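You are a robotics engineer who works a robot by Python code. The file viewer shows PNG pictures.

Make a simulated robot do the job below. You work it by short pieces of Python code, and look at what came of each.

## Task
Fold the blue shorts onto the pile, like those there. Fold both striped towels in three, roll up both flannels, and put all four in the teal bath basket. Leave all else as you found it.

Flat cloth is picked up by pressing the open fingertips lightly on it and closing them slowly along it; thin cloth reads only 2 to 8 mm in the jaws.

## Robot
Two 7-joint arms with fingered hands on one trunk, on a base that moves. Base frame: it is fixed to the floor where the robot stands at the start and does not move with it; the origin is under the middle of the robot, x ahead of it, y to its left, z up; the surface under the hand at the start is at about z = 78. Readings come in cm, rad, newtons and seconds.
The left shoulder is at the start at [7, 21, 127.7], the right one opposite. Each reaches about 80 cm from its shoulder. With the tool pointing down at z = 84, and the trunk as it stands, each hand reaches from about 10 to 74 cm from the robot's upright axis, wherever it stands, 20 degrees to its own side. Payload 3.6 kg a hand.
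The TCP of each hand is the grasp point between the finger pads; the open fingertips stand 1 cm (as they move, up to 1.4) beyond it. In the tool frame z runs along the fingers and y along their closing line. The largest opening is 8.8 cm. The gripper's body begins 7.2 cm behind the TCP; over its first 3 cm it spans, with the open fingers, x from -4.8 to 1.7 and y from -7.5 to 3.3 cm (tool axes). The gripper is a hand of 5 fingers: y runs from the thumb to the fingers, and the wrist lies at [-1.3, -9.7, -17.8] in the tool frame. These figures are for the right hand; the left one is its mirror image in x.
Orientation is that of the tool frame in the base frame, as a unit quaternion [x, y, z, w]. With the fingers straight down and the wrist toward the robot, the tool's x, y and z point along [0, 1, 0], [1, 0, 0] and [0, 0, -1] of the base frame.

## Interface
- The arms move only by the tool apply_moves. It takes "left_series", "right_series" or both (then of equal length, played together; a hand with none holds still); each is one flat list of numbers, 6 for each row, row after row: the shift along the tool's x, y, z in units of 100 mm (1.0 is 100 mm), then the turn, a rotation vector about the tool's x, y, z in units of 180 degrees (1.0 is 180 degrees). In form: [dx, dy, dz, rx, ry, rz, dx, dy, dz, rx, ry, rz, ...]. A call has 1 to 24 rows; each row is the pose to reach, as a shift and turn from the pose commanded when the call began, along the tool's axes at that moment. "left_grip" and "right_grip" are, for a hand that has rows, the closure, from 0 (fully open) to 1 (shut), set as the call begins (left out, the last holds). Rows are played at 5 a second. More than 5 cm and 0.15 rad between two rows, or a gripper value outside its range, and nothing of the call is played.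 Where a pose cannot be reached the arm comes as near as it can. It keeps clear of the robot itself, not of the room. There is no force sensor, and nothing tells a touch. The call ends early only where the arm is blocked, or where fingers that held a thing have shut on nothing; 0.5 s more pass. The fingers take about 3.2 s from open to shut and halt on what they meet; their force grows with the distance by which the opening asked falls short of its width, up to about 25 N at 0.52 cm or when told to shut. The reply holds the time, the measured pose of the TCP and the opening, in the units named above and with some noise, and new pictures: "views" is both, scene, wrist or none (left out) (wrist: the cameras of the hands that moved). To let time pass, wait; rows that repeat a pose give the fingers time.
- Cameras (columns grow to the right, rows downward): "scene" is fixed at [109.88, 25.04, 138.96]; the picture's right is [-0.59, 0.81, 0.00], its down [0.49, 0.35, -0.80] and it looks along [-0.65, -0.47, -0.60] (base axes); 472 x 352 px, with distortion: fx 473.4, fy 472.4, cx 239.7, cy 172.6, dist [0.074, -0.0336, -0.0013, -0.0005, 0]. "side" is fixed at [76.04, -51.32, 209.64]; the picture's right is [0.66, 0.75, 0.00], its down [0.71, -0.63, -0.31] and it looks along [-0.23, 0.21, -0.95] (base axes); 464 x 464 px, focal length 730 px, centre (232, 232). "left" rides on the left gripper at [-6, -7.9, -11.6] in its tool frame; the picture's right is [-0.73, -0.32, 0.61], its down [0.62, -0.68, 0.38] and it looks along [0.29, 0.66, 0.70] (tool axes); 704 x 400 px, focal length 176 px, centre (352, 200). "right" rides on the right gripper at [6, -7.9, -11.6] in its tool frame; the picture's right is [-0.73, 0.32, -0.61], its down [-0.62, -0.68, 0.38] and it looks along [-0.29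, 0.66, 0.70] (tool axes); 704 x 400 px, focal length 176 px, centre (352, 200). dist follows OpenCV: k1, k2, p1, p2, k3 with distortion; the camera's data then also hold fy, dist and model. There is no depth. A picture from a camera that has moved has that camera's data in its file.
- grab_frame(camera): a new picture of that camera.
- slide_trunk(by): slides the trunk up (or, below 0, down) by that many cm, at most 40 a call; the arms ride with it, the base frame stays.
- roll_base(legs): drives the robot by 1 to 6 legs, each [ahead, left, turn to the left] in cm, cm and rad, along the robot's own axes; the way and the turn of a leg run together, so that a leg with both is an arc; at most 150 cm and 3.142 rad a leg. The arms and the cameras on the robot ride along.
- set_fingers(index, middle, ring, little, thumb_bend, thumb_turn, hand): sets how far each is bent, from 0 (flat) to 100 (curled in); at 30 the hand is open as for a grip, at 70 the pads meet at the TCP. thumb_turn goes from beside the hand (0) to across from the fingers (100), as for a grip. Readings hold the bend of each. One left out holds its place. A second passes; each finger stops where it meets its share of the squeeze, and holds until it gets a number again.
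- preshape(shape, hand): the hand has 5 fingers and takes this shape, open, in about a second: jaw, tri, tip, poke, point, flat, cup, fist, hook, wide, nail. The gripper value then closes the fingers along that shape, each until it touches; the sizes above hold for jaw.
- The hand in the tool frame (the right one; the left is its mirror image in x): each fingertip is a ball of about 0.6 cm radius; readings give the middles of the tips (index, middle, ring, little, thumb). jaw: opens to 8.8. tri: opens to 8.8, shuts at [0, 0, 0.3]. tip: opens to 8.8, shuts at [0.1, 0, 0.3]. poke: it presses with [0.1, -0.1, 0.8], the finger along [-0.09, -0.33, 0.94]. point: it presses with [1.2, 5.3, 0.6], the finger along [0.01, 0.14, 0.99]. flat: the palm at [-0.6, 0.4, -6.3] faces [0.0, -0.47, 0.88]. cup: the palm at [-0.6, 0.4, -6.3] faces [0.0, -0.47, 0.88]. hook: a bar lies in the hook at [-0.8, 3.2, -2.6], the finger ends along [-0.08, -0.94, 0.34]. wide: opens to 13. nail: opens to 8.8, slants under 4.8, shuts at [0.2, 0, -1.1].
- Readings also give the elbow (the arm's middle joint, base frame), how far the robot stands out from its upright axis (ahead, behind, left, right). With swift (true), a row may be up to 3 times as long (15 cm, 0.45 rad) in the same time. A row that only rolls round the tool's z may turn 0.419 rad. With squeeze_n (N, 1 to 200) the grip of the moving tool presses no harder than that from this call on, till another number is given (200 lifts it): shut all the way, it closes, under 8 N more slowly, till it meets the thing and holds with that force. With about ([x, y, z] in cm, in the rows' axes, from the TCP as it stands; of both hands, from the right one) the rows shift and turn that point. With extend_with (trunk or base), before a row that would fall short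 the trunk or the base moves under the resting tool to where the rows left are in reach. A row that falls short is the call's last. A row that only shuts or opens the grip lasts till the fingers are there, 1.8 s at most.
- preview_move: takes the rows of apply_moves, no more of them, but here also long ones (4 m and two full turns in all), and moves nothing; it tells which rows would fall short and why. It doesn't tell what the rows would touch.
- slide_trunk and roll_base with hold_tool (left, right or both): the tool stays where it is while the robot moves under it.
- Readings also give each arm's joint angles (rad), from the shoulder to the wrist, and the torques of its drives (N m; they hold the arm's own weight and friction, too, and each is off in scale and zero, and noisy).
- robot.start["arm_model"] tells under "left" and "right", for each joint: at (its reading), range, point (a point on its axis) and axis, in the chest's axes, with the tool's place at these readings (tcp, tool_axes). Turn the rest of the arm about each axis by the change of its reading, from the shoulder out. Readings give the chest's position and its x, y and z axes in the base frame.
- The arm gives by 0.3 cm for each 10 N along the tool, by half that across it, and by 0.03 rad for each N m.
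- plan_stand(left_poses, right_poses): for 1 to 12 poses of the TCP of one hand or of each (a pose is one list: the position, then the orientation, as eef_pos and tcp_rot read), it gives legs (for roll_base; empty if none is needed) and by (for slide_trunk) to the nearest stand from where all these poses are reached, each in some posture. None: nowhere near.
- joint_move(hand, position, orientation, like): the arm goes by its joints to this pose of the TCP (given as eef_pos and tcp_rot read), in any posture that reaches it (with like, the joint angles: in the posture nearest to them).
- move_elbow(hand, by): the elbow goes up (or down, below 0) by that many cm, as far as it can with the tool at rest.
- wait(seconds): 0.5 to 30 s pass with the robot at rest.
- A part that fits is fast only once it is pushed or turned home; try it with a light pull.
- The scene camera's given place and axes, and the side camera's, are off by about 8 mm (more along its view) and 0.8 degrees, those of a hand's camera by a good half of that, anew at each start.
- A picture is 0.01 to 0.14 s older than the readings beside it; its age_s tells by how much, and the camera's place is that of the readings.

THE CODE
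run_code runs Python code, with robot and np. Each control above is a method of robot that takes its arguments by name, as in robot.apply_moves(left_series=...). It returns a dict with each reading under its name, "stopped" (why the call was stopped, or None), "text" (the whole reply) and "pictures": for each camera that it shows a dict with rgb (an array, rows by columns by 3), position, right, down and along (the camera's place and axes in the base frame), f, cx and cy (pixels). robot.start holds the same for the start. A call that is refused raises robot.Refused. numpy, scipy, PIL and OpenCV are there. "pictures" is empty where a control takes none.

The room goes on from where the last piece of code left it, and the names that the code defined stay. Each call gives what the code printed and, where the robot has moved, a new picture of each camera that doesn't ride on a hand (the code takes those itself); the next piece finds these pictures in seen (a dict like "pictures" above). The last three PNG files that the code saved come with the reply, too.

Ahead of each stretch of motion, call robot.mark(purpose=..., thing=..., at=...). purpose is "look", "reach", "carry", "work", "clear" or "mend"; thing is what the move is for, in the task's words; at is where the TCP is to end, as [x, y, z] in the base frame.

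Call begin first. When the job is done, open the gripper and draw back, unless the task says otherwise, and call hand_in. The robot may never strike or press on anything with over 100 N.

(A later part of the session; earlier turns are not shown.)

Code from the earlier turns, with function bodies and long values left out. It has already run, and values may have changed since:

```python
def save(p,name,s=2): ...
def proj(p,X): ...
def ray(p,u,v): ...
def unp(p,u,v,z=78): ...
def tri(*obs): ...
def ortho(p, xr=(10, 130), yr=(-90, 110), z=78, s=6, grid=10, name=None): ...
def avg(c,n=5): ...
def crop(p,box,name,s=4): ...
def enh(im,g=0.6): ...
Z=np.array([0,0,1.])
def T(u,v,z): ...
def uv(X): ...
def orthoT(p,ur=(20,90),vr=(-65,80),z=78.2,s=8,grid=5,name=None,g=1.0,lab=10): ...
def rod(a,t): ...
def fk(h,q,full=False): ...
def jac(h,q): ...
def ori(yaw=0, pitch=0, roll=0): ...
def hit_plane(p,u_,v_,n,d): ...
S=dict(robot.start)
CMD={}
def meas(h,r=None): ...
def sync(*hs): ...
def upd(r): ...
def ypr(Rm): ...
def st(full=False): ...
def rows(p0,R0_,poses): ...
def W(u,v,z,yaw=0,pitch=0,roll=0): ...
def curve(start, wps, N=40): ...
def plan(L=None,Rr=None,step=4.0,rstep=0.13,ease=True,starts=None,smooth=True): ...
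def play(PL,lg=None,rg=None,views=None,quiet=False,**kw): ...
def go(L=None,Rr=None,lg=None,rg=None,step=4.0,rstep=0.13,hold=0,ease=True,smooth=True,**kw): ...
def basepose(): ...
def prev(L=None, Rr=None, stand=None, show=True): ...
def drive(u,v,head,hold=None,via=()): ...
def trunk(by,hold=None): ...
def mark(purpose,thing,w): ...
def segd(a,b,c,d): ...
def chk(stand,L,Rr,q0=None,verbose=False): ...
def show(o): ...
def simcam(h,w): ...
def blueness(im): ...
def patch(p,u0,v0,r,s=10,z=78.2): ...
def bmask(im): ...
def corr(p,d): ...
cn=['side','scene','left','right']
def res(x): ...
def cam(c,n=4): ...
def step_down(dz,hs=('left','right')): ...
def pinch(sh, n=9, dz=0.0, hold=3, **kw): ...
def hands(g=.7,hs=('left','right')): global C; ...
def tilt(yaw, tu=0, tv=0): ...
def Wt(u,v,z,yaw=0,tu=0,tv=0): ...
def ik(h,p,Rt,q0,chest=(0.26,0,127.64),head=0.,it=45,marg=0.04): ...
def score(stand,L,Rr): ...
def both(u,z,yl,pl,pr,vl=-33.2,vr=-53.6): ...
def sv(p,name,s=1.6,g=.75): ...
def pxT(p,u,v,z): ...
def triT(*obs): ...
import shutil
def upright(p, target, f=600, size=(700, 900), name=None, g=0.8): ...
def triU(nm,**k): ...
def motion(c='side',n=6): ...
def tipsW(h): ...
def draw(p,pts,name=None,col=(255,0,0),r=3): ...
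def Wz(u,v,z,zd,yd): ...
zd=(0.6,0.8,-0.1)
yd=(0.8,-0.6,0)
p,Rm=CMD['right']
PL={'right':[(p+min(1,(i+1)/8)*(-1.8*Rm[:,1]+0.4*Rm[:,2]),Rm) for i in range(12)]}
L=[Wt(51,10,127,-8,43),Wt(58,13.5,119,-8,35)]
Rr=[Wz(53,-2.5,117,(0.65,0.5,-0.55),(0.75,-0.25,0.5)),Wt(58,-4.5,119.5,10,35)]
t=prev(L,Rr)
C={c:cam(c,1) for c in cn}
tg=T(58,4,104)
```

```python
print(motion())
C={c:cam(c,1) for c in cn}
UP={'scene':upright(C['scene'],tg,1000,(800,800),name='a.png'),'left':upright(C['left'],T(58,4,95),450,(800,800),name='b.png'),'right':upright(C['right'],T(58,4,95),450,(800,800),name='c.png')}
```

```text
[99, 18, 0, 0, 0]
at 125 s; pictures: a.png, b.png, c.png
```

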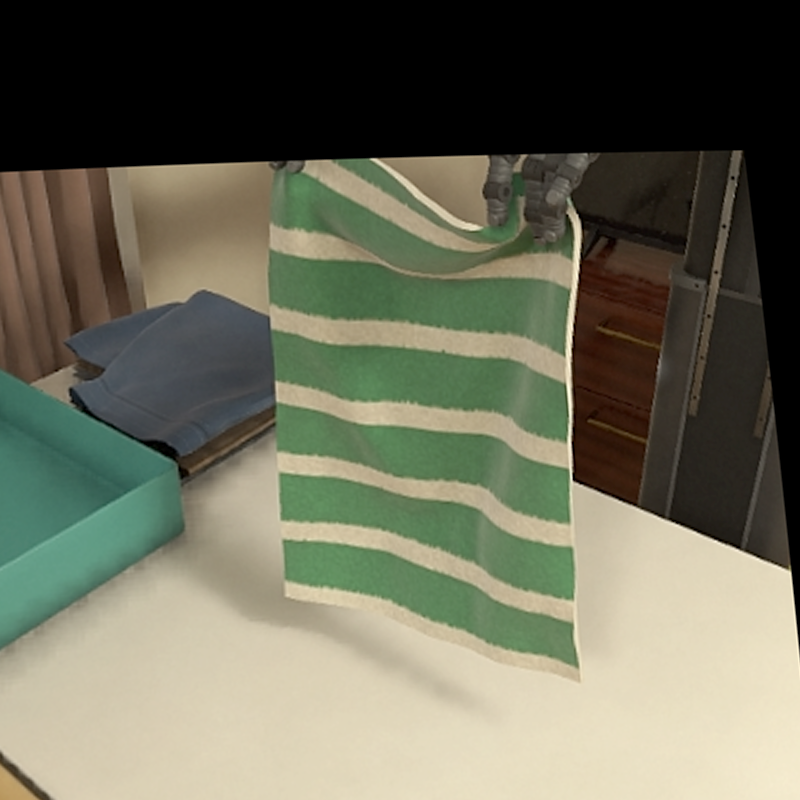

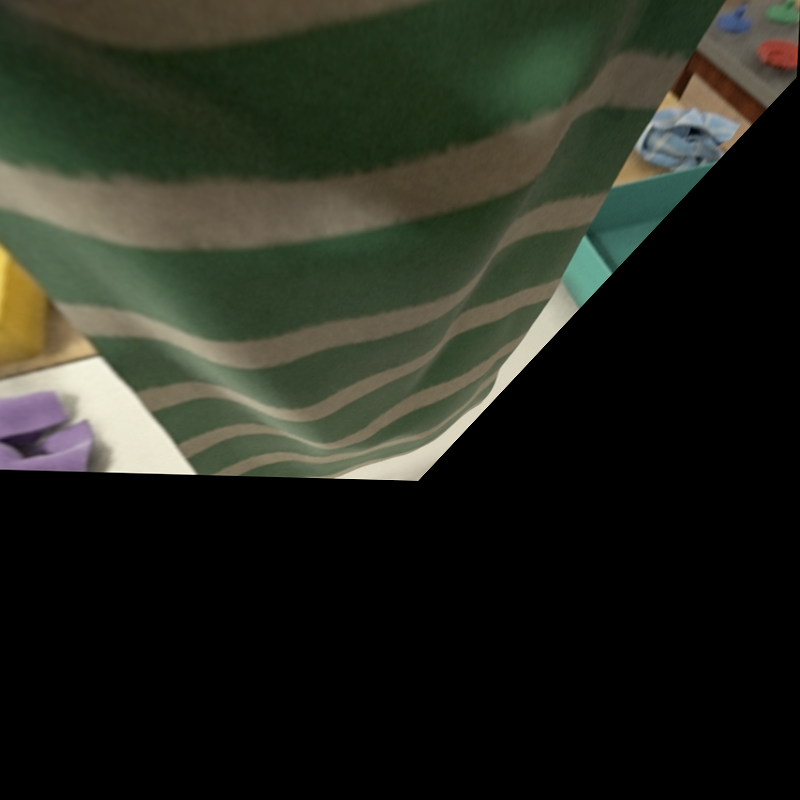

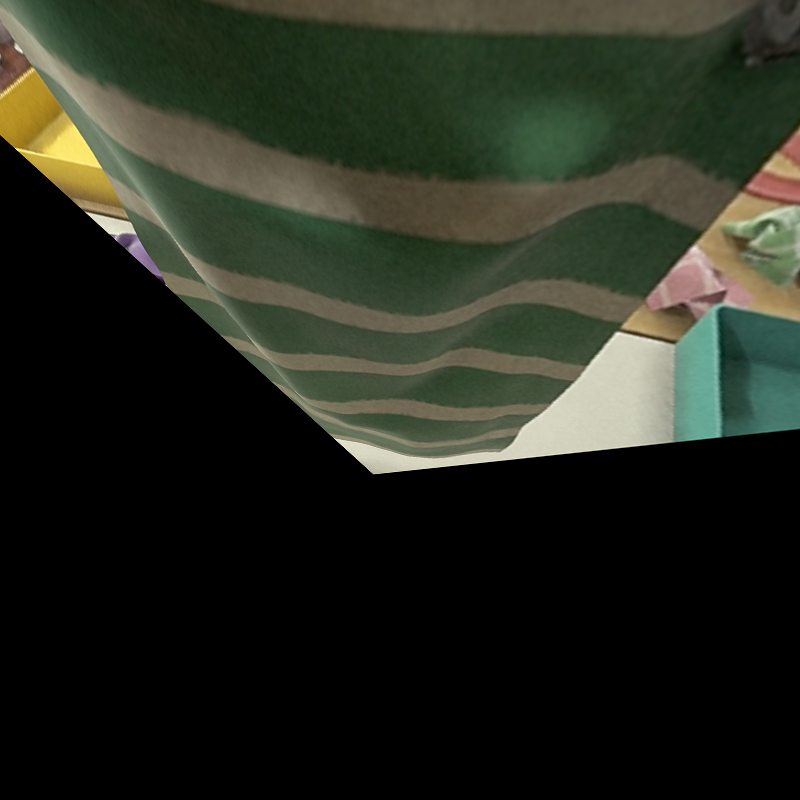

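```python
triU('corner',scene=(286,597),right=(502,450))
def bt(u,z,pt,vl=13.6,vr=-4.6,dl=0,dz=0,yl=-8,yr=10): return Wt(u+dl,vl,z+dz,yl,pt),Wt(u,vr,z,yr,pt)
pts=[bt(68,114.5,35,dz=.5),bt(63,108.5,35,dz=.5),bt(47,98.5,33,dl=-.5),bt(34,88,28,dl=-1)]
L=[a for a,b in pts];Rr=[b for a,b in pts]
t=prev(L,Rr)
mark('work','green striped towel',Rr[-1])
if 'every row' in t: go(L,Rr,step=3)
def top(ur=(22,80),vr=(-25,35),z=78.5,s=15,g=.9):
    global C
    C={c:cam(c,2) for c in cn}
    orthoT(C['side'],ur,vr,z=z,s=s,name='a.png',g=g);orthoT(C['scene'],ur,vr,z=z,s=s,name='b.png',g=g)
top()
```

```text
corner [61.1 -5.4 83.2] [0.07 0.07]
every row is in reach
left uvz [33.05 13.56 88.05] ypr [-9.1 28.   4.2] err [ 0.05 -0.04  0.05] gap 0.31 elbow [  9.  44. 101.] q [ 0.2   0.68 -1.3   2.21 -0.74 -1.3   1.34]
right uvz [34.07 -4.65 88.01] ypr [11.1 27.5 -5.4] err [ 0.07 -0.05  0.01] gap 0.0 elbow [  9. -35. 104.] q [ 0.19  0.81 -1.25  2.25 -0.7  -1.21  1.37]
t 129.9 base uv [-3.9  6.1] head 0.6 chest z 126.24 stopped None
at 130 s; pictures: scene, side, a.png, b.png
```

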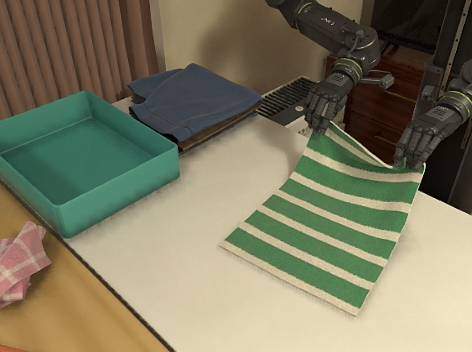

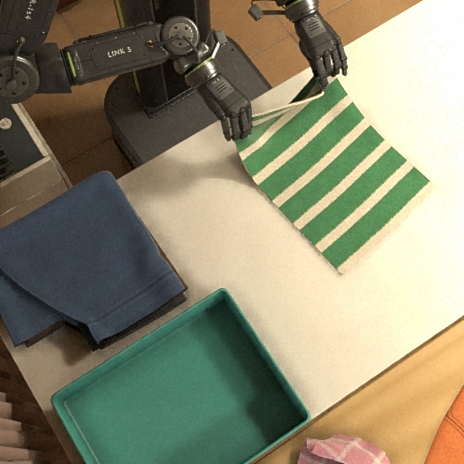

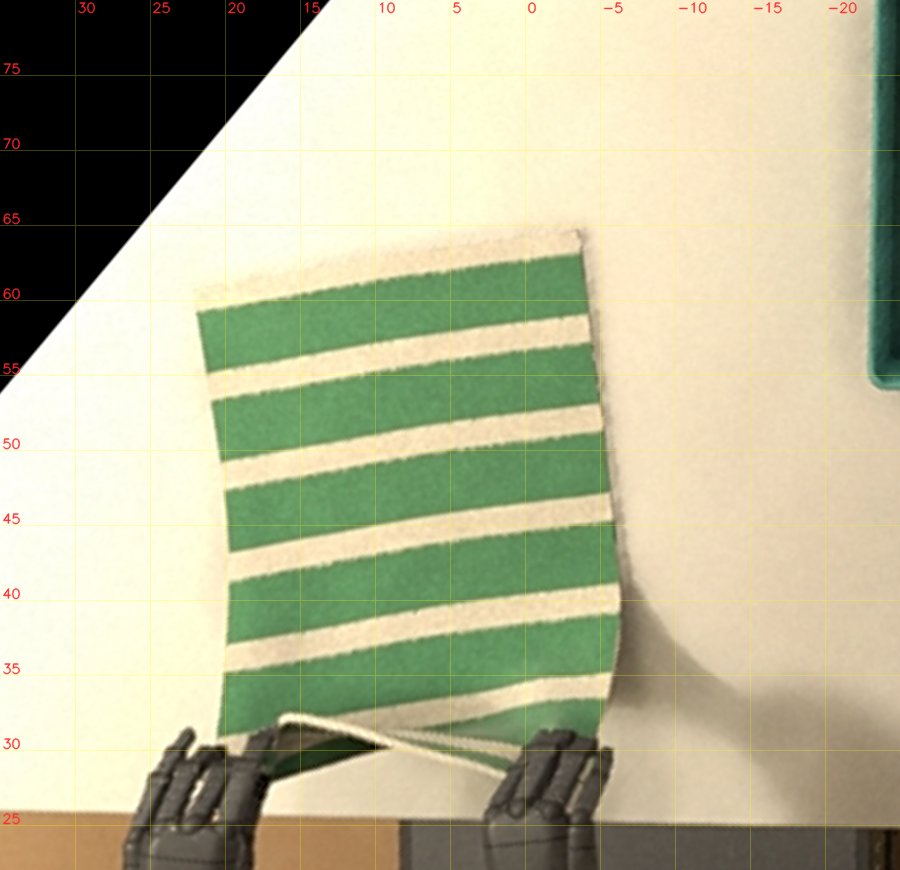

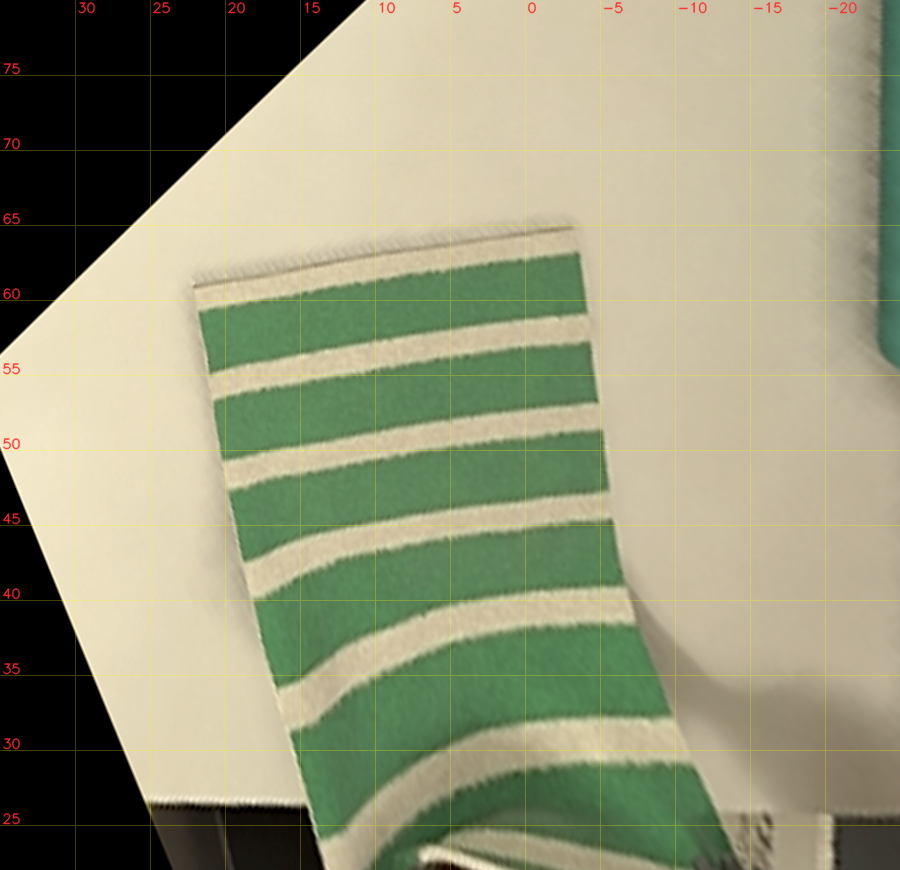

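```python
L=[Wt(38,14.5,88.5,3,12),Wt(43,15.2,85,14,-3),Wt(46.3,15.5,81.3,22,-12)];Rr=[Wt(39,-4.7,88,12,12),Wt(43.6,-4.6,84.6,14,-5),Wt(46.4,-4.3,81,15,-18)]
t=prev(L,Rr)
if 'every row' in t: go(L,Rr,step=2.5)
top();sv(C['right'],'c.png')
```

```text
left hand would fall short: row 3 (row 3: the arm would meet the robot's body; short by 3.9 cm and 0.157 rad; another posture of the arm reaches the last pose; with extend_with the robot looks for a place from which the rows are in reach)
at 130 s; pictures: scene, side, a.png, b.png, c.png
```

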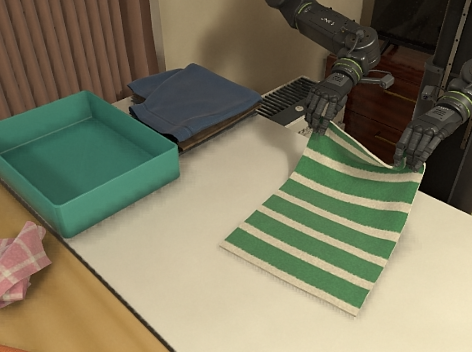

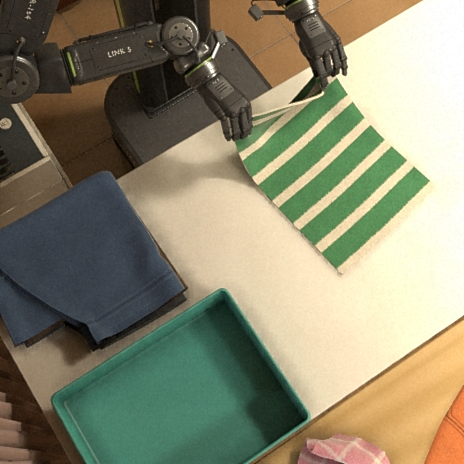

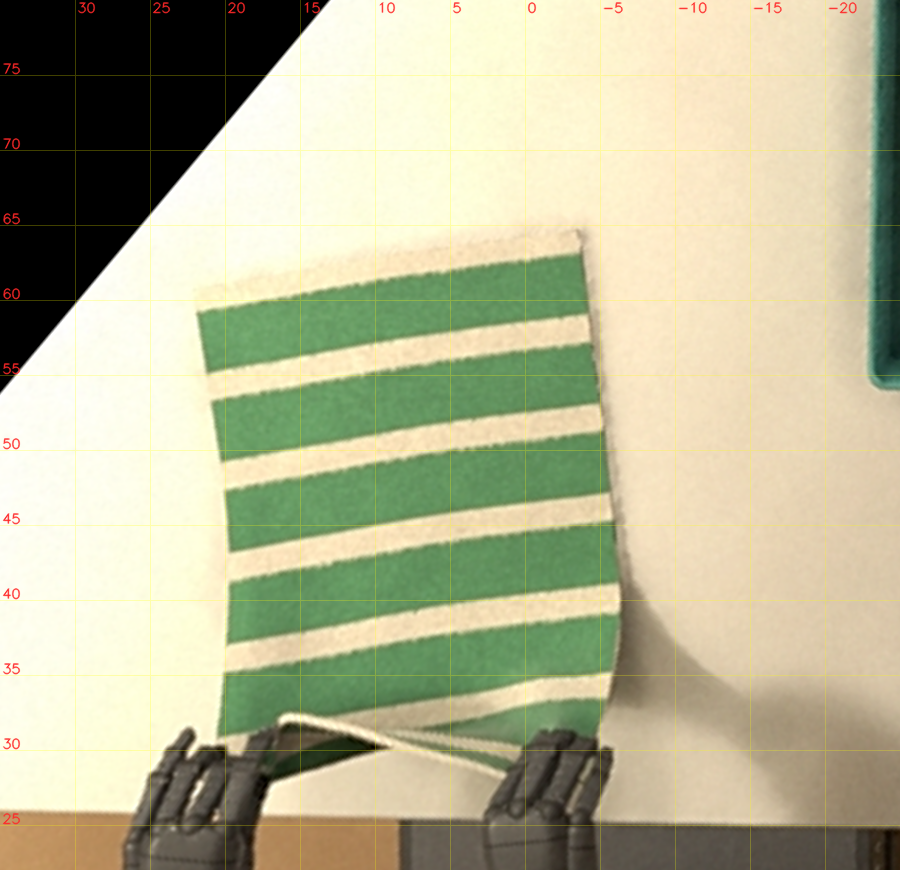

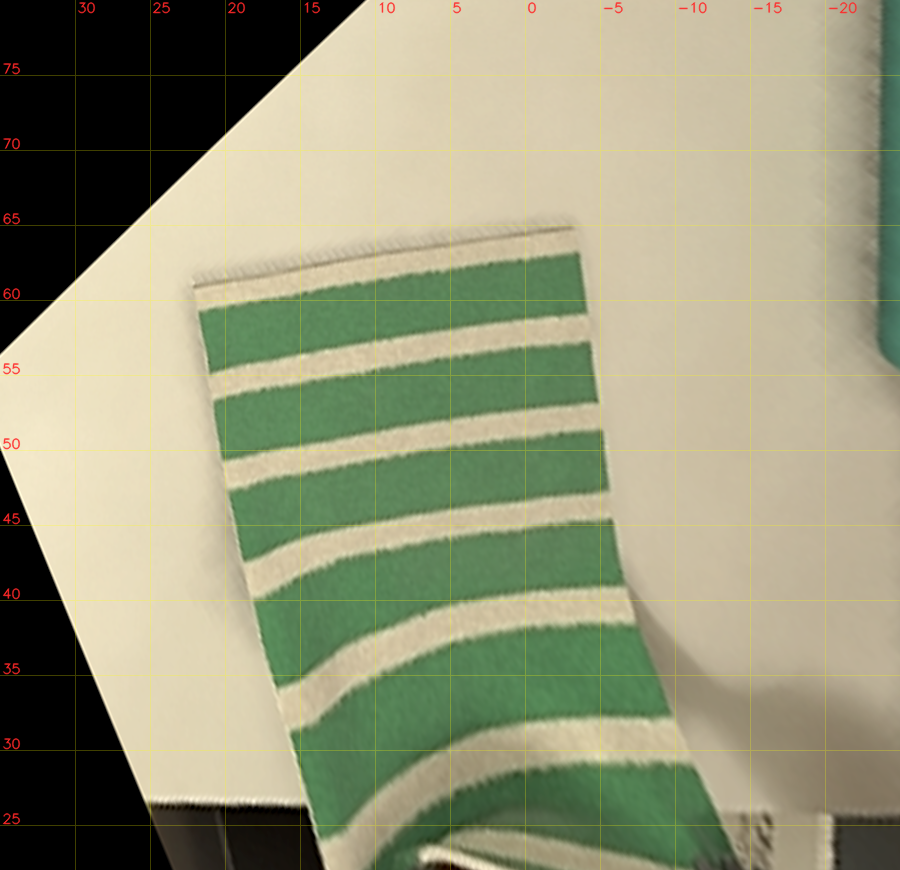

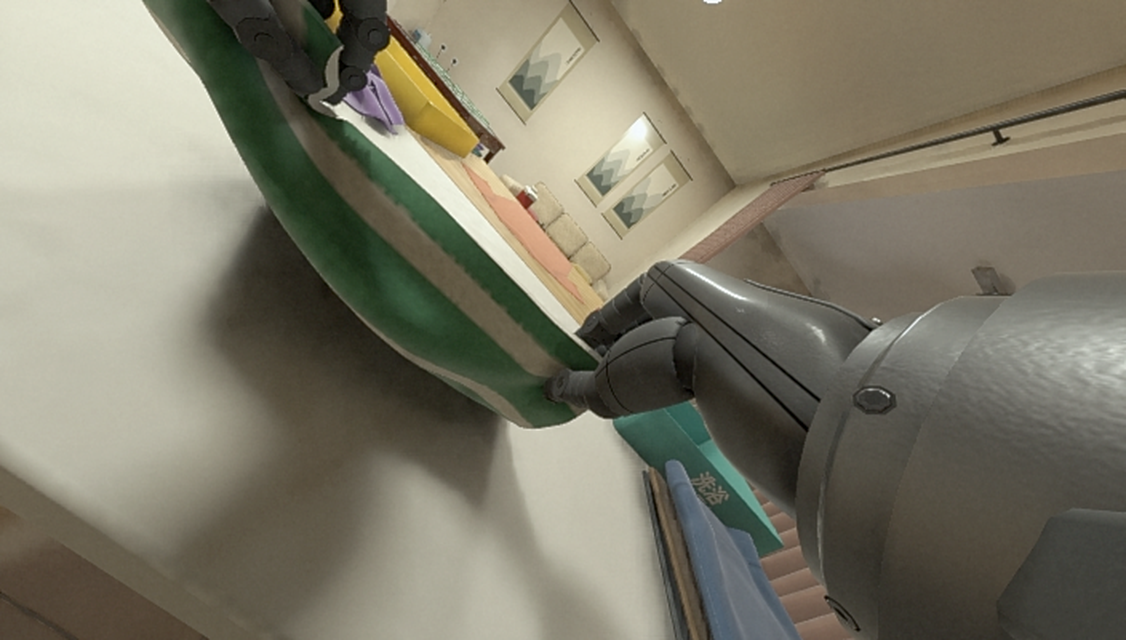

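```python
for yl in (12,5,-3):
    L=[Wt(38,14.5,88.5,-4,12),Wt(43,15.2,85,(yl-4)/2,-3),Wt(46.3,15.5,81.3,yl,-12)];Rr=[Wt(39,-4.7,88,12,12),Wt(43.6,-4.6,84.6,14,-5),Wt(46.4,-4.3,81,16,-18)]
    t=prev(L,Rr)
    if 'every row' in t: go(L,Rr,step=2.5);break
top();sv(C['right'],'c.png')
```

```text
every row is in reach
left uvz [46.39 15.3  81.42] ypr [ 12.  -11.8   2.5] err [ 0.09 -0.2   0.12] gap 0.24 elbow [ 21.  37. 104.] q [ 0.64  0.39 -1.09  1.55  0.31 -1.41  1.16]
right uvz [46.49 -4.18 81.18] ypr [ 16.8 -17.2   5.5] err [0.09 0.12 0.18] gap 0.0 elbow [ 23. -28. 106.] q [ 0.73  0.55 -1.16  1.51  0.75 -1.11  0.65]
t 132.1 base uv [-3.9  6.1] head 0.6 chest z 126.23 stopped None
at 132 s; pictures: scene, side, a.png, b.png, c.png
```

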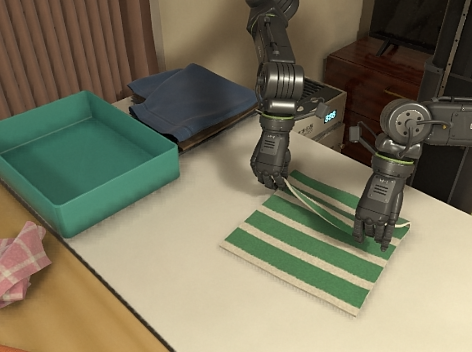

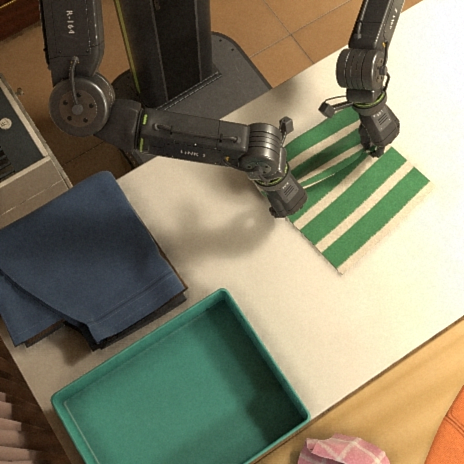

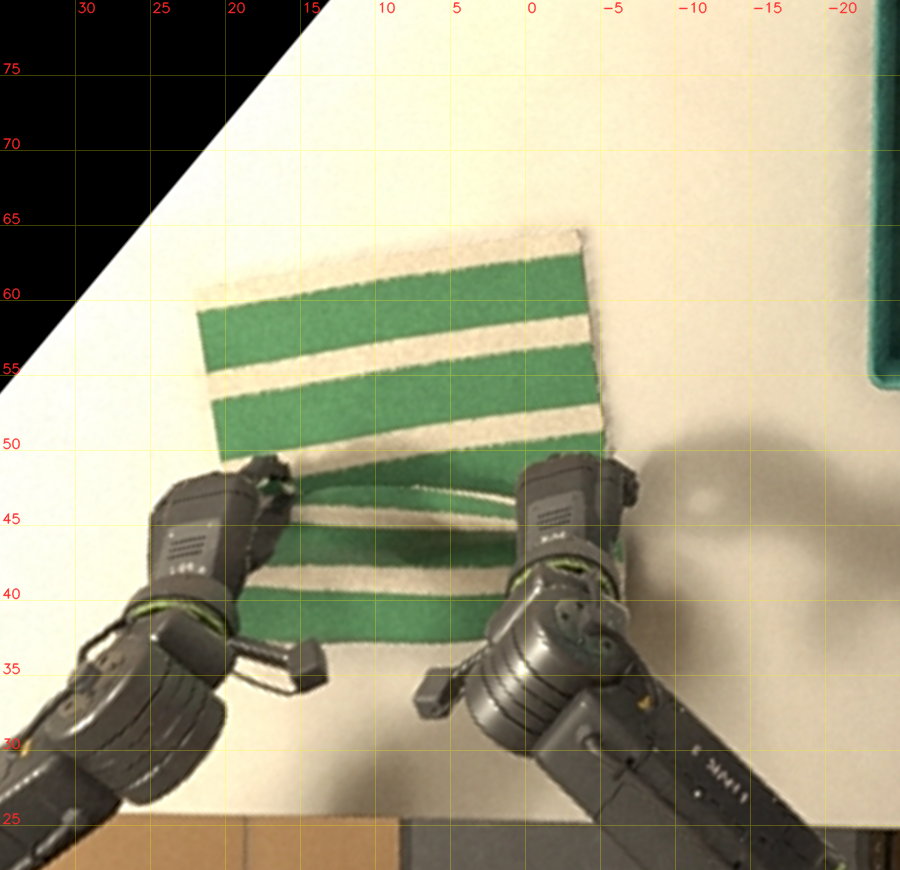

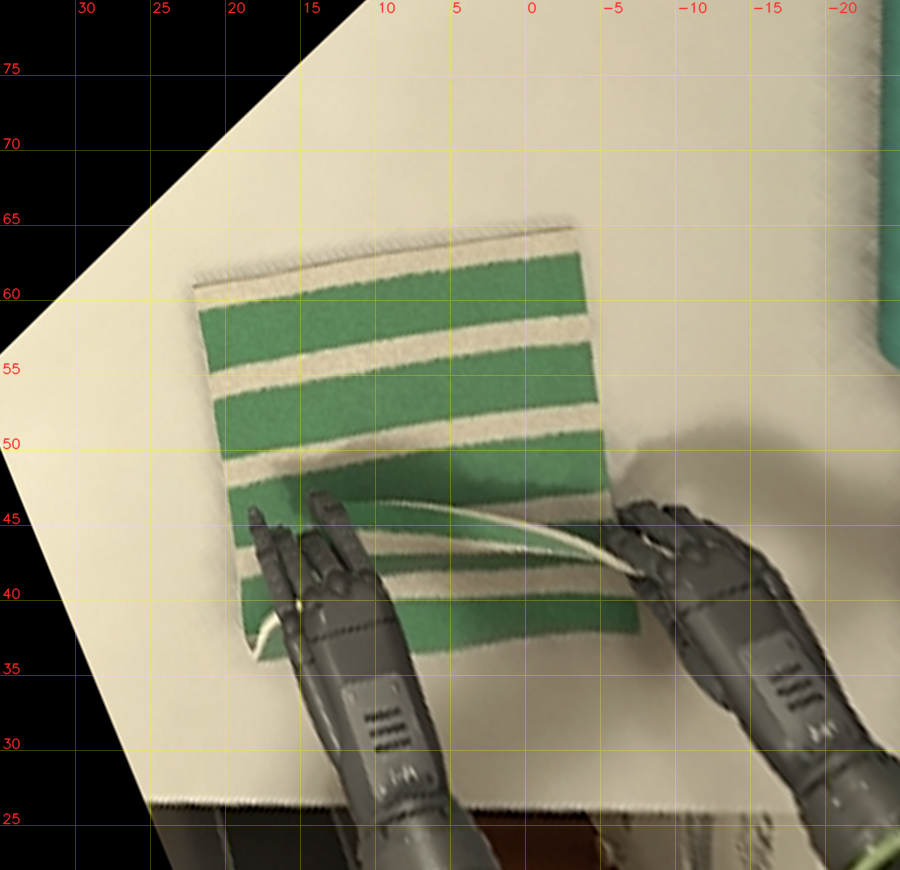

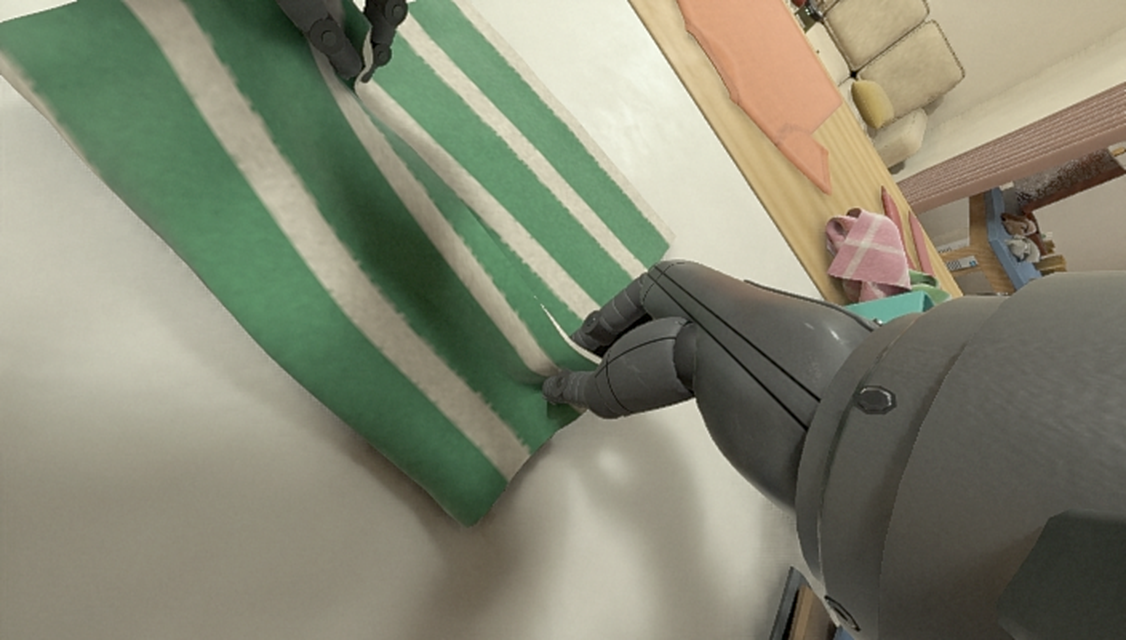

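```python
go([Wt(43.3,15.3,81.2,12,-8)],[Wt(46.6,-4.1,80.8,16,-18)],step=1.5,quiet=True)
mark('clear','green striped towel',W(55,-3,87))
PL={h:[(CMD[h][0]+Z*0.07*(i+1),CMD[h][1]) for i in range(7)] for h in('left','right')}
play(PL,lg=0.35,rg=0.35,quiet=True)
L=[Wt(46.5,16.5,84,10,-8),Wt(54,19,88,6,0)];Rr=[Wt(50,-3.8,83.5,15,-14),Wt(56,-2.5,88,10,0)]
t=prev(L,Rr)
go(L,Rr,step=3)
top();sv(C['right'],'c.png')
```

```text
every row is in reach
left uvz [54.07 18.94 88.05] ypr [ 5.9 -0.2 -0. ] err [ 0.07 -0.06  0.05] gap 5.64 elbow [ 24.  41. 109.] q [ 0.85  0.54 -1.2   1.57  0.39 -1.21  1.14]
right uvz [56.06 -2.52 88.07] ypr [ 9.9 -0.2  0. ] err [ 0.06 -0.02  0.07] gap 5.55 elbow [ 26. -26. 108.] q [ 0.83  0.46 -1.1   1.46  0.47 -1.08  0.79]
t 137.8 base uv [-3.9  6.1] head 0.6 chest z 126.35 stopped None
at 138 s; pictures: scene, side, a.png, b.png, c.png
```

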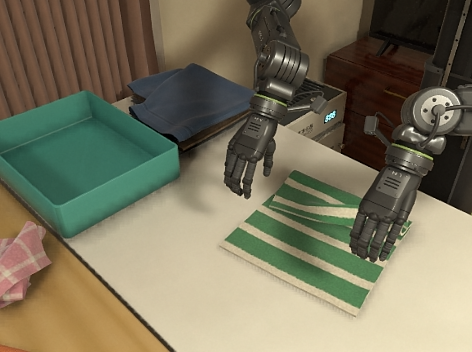

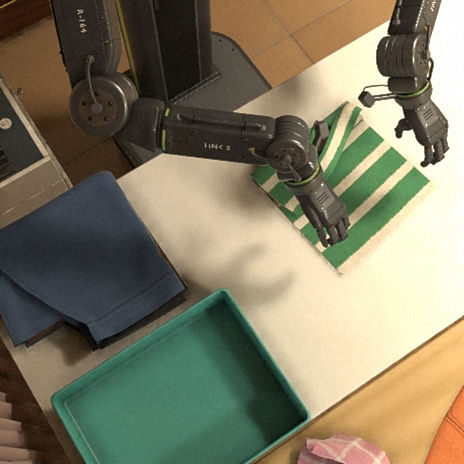

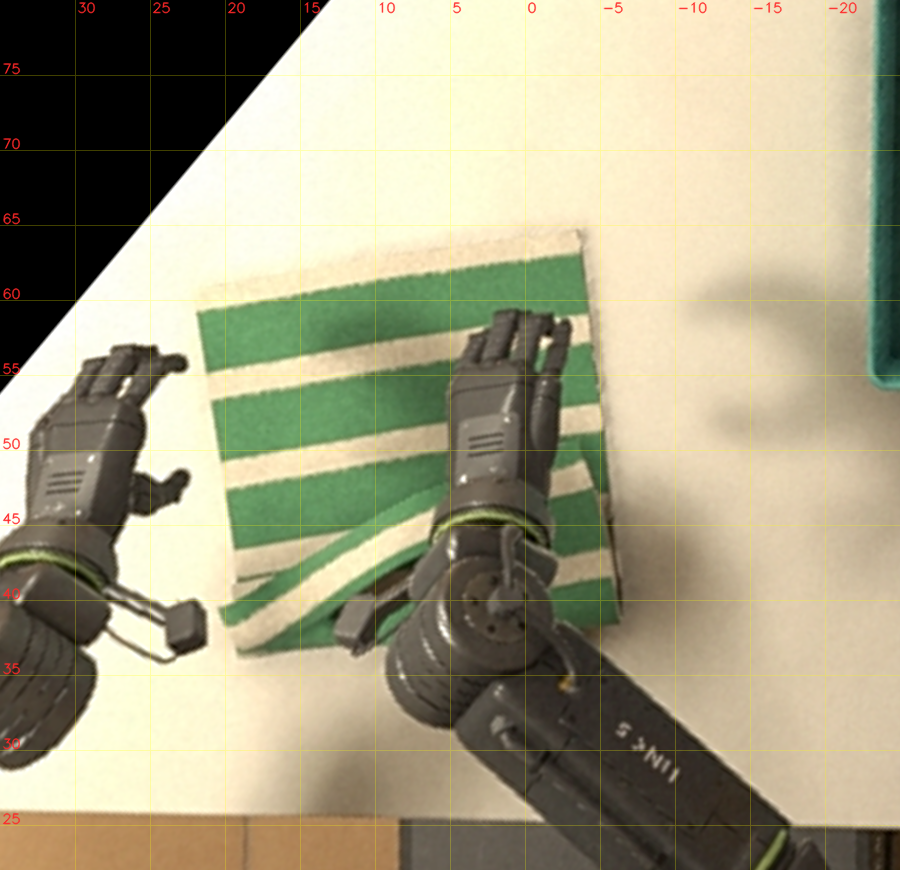

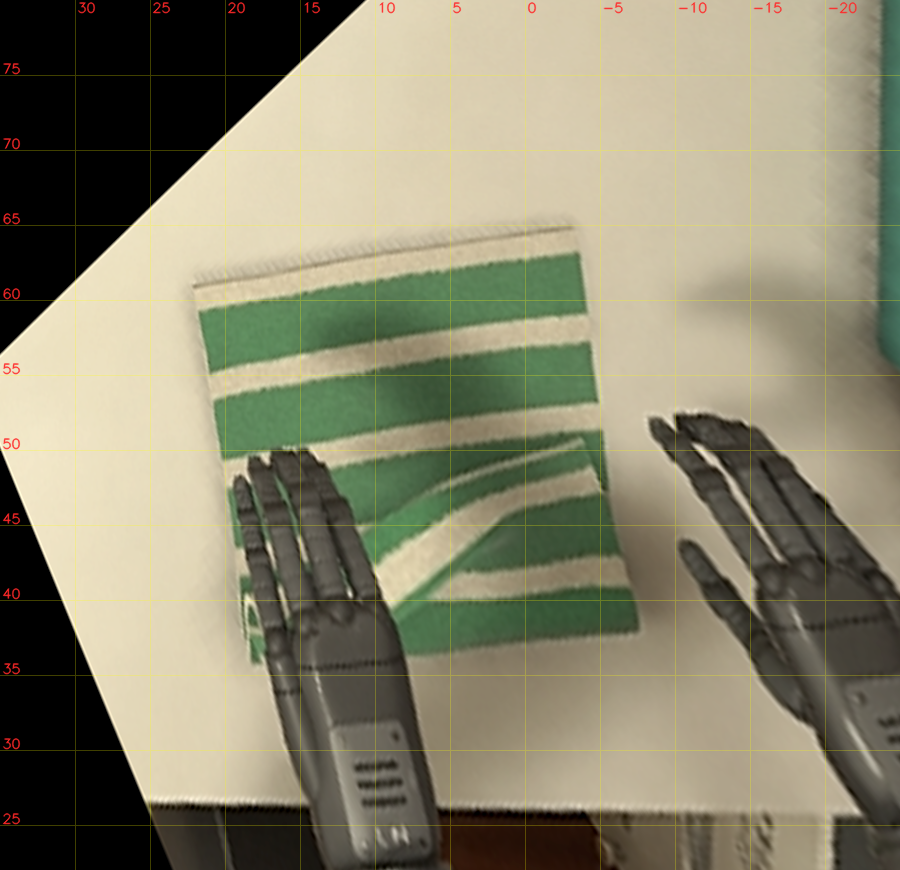

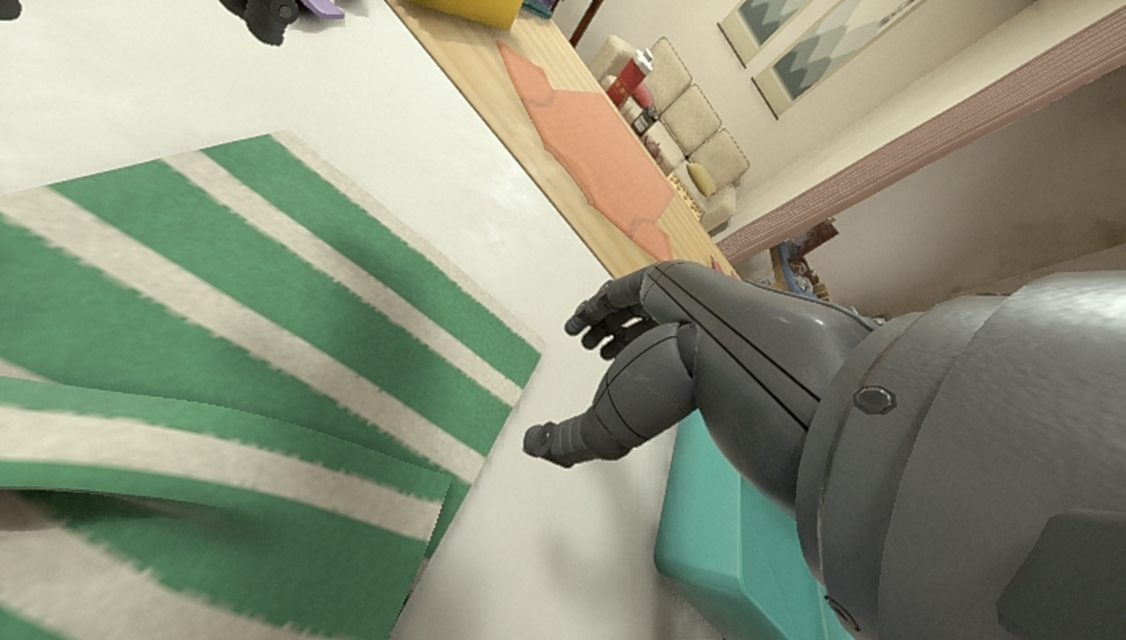

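```python
C={c:cam(c,6) for c in cn}
tg=T(39,17,80)
UP={'scene':upright(C['scene'],tg,3500,(800,600),name='a.png'),'left':upright(C['left'],tg,600,(800,600),name='b.png'),'side':upright(C['side'],tg,6000,(800,600),name='c.png')}
```

```text
at 138 s; pictures: a.png, b.png, c.png
```

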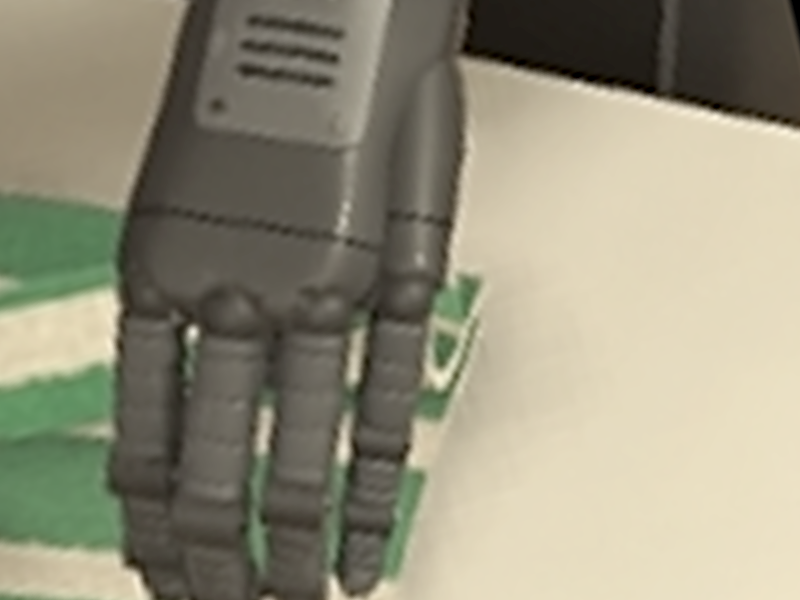

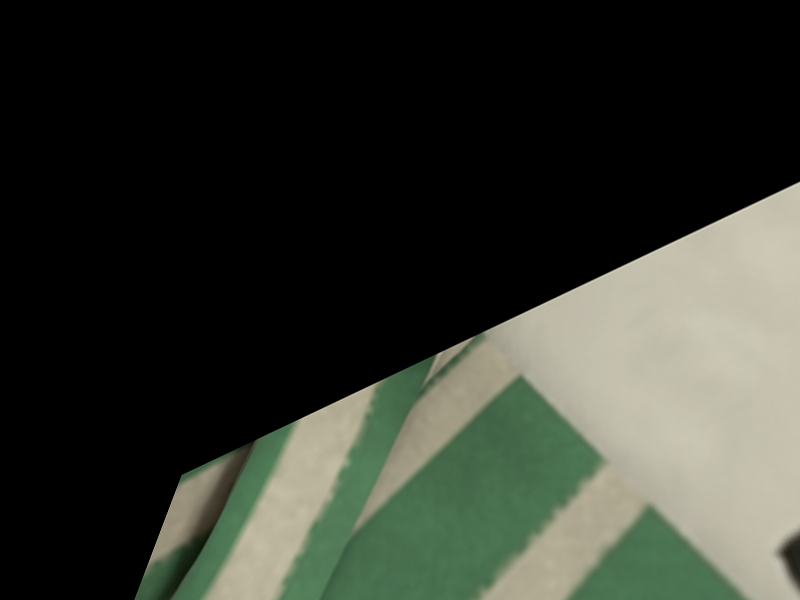

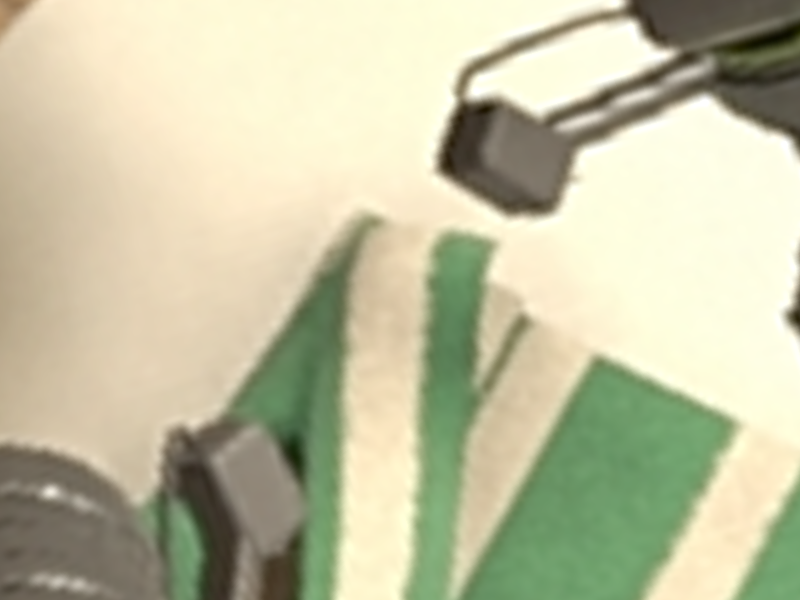

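```python
def onplane(pa,px,pb,l1,l2):
    n=np.cross(ray(pb,*l1),ray(pb,*l2));d=n@pb['position'];return uv(hit_plane(pa,*px,n,d)).round(1)
for px in [(437,357),(400,435),(350,545)]:
    print('edge',onplane(UP['left'],px,UP['side'],(486,290),(455,590)))
for px in [(255,440),(215,520),(175,595)]:
    print('crest',onplane(UP['left'],px,UP['side'],(312,400),(300,590)))
print('corner',onplane(UP['side'],(497,243),UP['left'],(437,357),(400,435)))
print('lowfold',onplane(UP['side'],(526,316),UP['left'],(485,335),(420,400)), triU('lf',side=(526,316),scene=(443,390)))
```

```text
edge [41.5 16.9 80.1]
edge [43.  14.5 79.6]
edge [44.9 11.3 77.7]
crest [41.1 10.5 81.3]
crest [42.4  8.4 81. ]
crest [43.6  6.7 81.1]
corner [41.  18.3 83.1]
lf [41.5 18.9 79.4] [0.13 0.13]
lowfold [42.  18.1 80.8] [41.45164035 18.91517551 79.35820548]
at 138 s; pictures: none, as the robot has not moved
```

```python
mark('mend','green striped towel',W(39.9,16.9,81))
L=[W(42,17.4,85,16),W(39.9,16.9,81.0,18)]
t=prev(L)
go(L,None,step=3,quiet=True)
hands(hs=('left',));shutil.copy('a.png','c.png')
pinch({'left':0.0},n=9);print(S['left_bend'])
hands(hs=('left',));upright(cam('scene'),tg,3500,(800,600),name='b.png');
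```

```text
every row is in reach
left uvz [39.96 16.88 81.11] ypr [17.7  0.2 -0. ] err [ 0.06 -0.02  0.11] gap 0.0 elbow [ 26.  41. 112.] q [ 1.03  0.56 -1.88  1.86  0.28 -1.41  1.99]
right uvz [56.04 -2.54 88.05] ypr [ 9.9 -0.2  0. ] err [ 0.04 -0.04  0.05] gap 5.55 elbow [ 26. -26. 108.] q [ 0.84  0.46 -1.13  1.45  0.48 -1.07  0.81]
t 144.5 base uv [-3.9  6.1] head 0.6 chest z 126.36 stopped None
[69.0, 70.0, 72.0, 72.0, 68.0, 100.0]
at 145 s; pictures: scene, side, c.png, a.png, b.png
```

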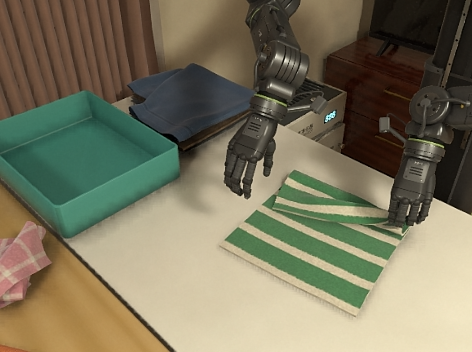

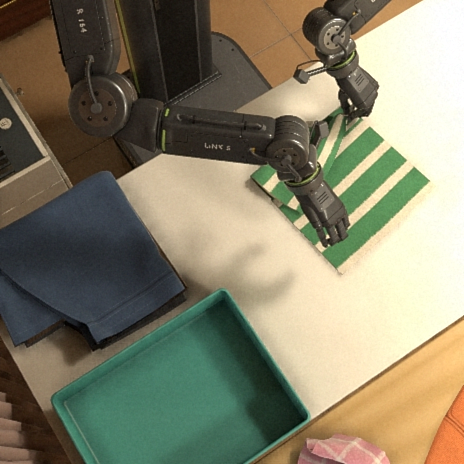

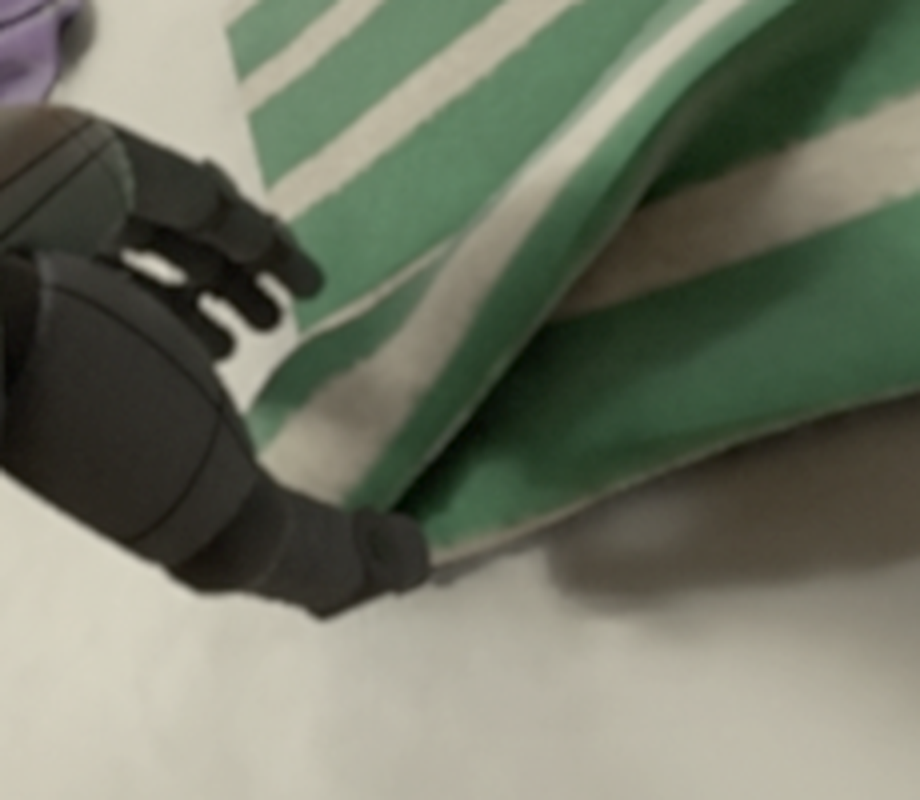

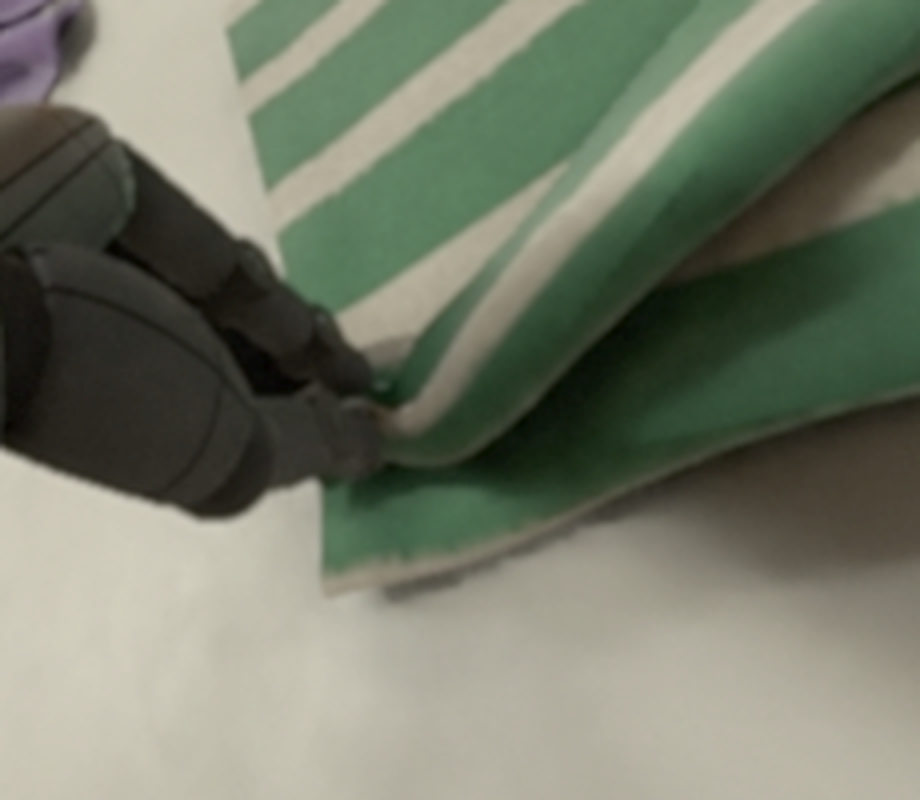

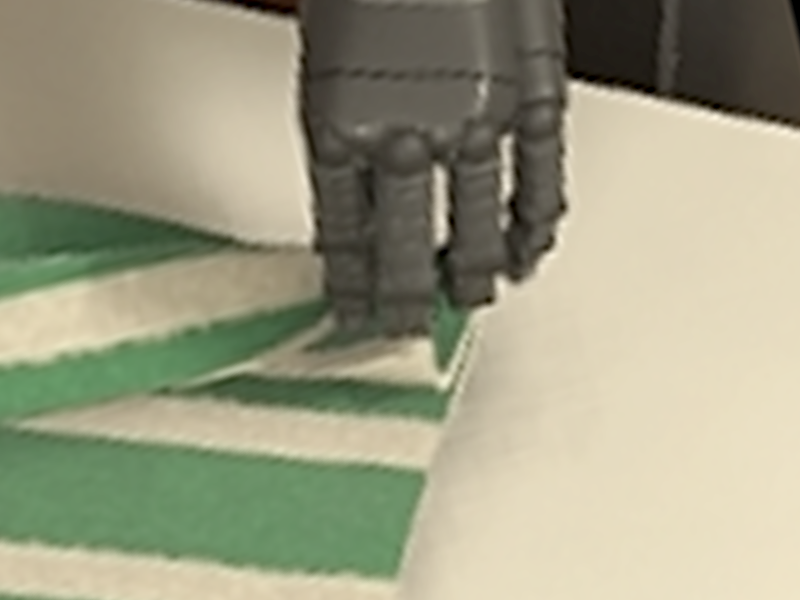

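```python
L=[W(39,16.8,84.5,14,3),W(35.5,16.4,86.5,10,8)]
t=prev(L)
go(L,None,step=2);print(S['left_bend'])
hands(hs=('left',));upright(cam('scene'),T(39,14,81),2800,(800,600),name='b.png');orthoT(cam('side'),(25,65),(-15,30),z=79,s=20,name='c.png');
```

```text
left hand would fall short: row 2 (row 2: joint 3, 6 at its end (1 is at the shoulder); short by 0.5 cm and 0.017 rad; another posture of the arm reaches the last pose; with extend_with the robot looks for a place from which the rows are in reach)
left uvz [35.99 16.42 86.46] ypr [10.2  7.2 -0.2] err [ 0.49  0.02 -0.04] gap 0.0 elbow [ 33.  33. 125.] q [ 1.61  0.22 -2.56  2.16  0.39 -1.42  2.63]
right uvz [56.05 -2.53 88.04] ypr [ 9.9 -0.2  0. ] err [ 0.05 -0.03  0.04] gap 5.55 elbow [ 26. -26. 108.] q [ 0.84  0.46 -1.13  1.46  0.48 -1.07  0.81]
t 146.1 base uv [-3.9  6.1] head 0.6 chest z 126.31 stopped None
[69.0, 69.0, 72.0, 72.0, 68.0, 100.0]
at 146 s; pictures: scene, side, a.png, b.png, c.png
```

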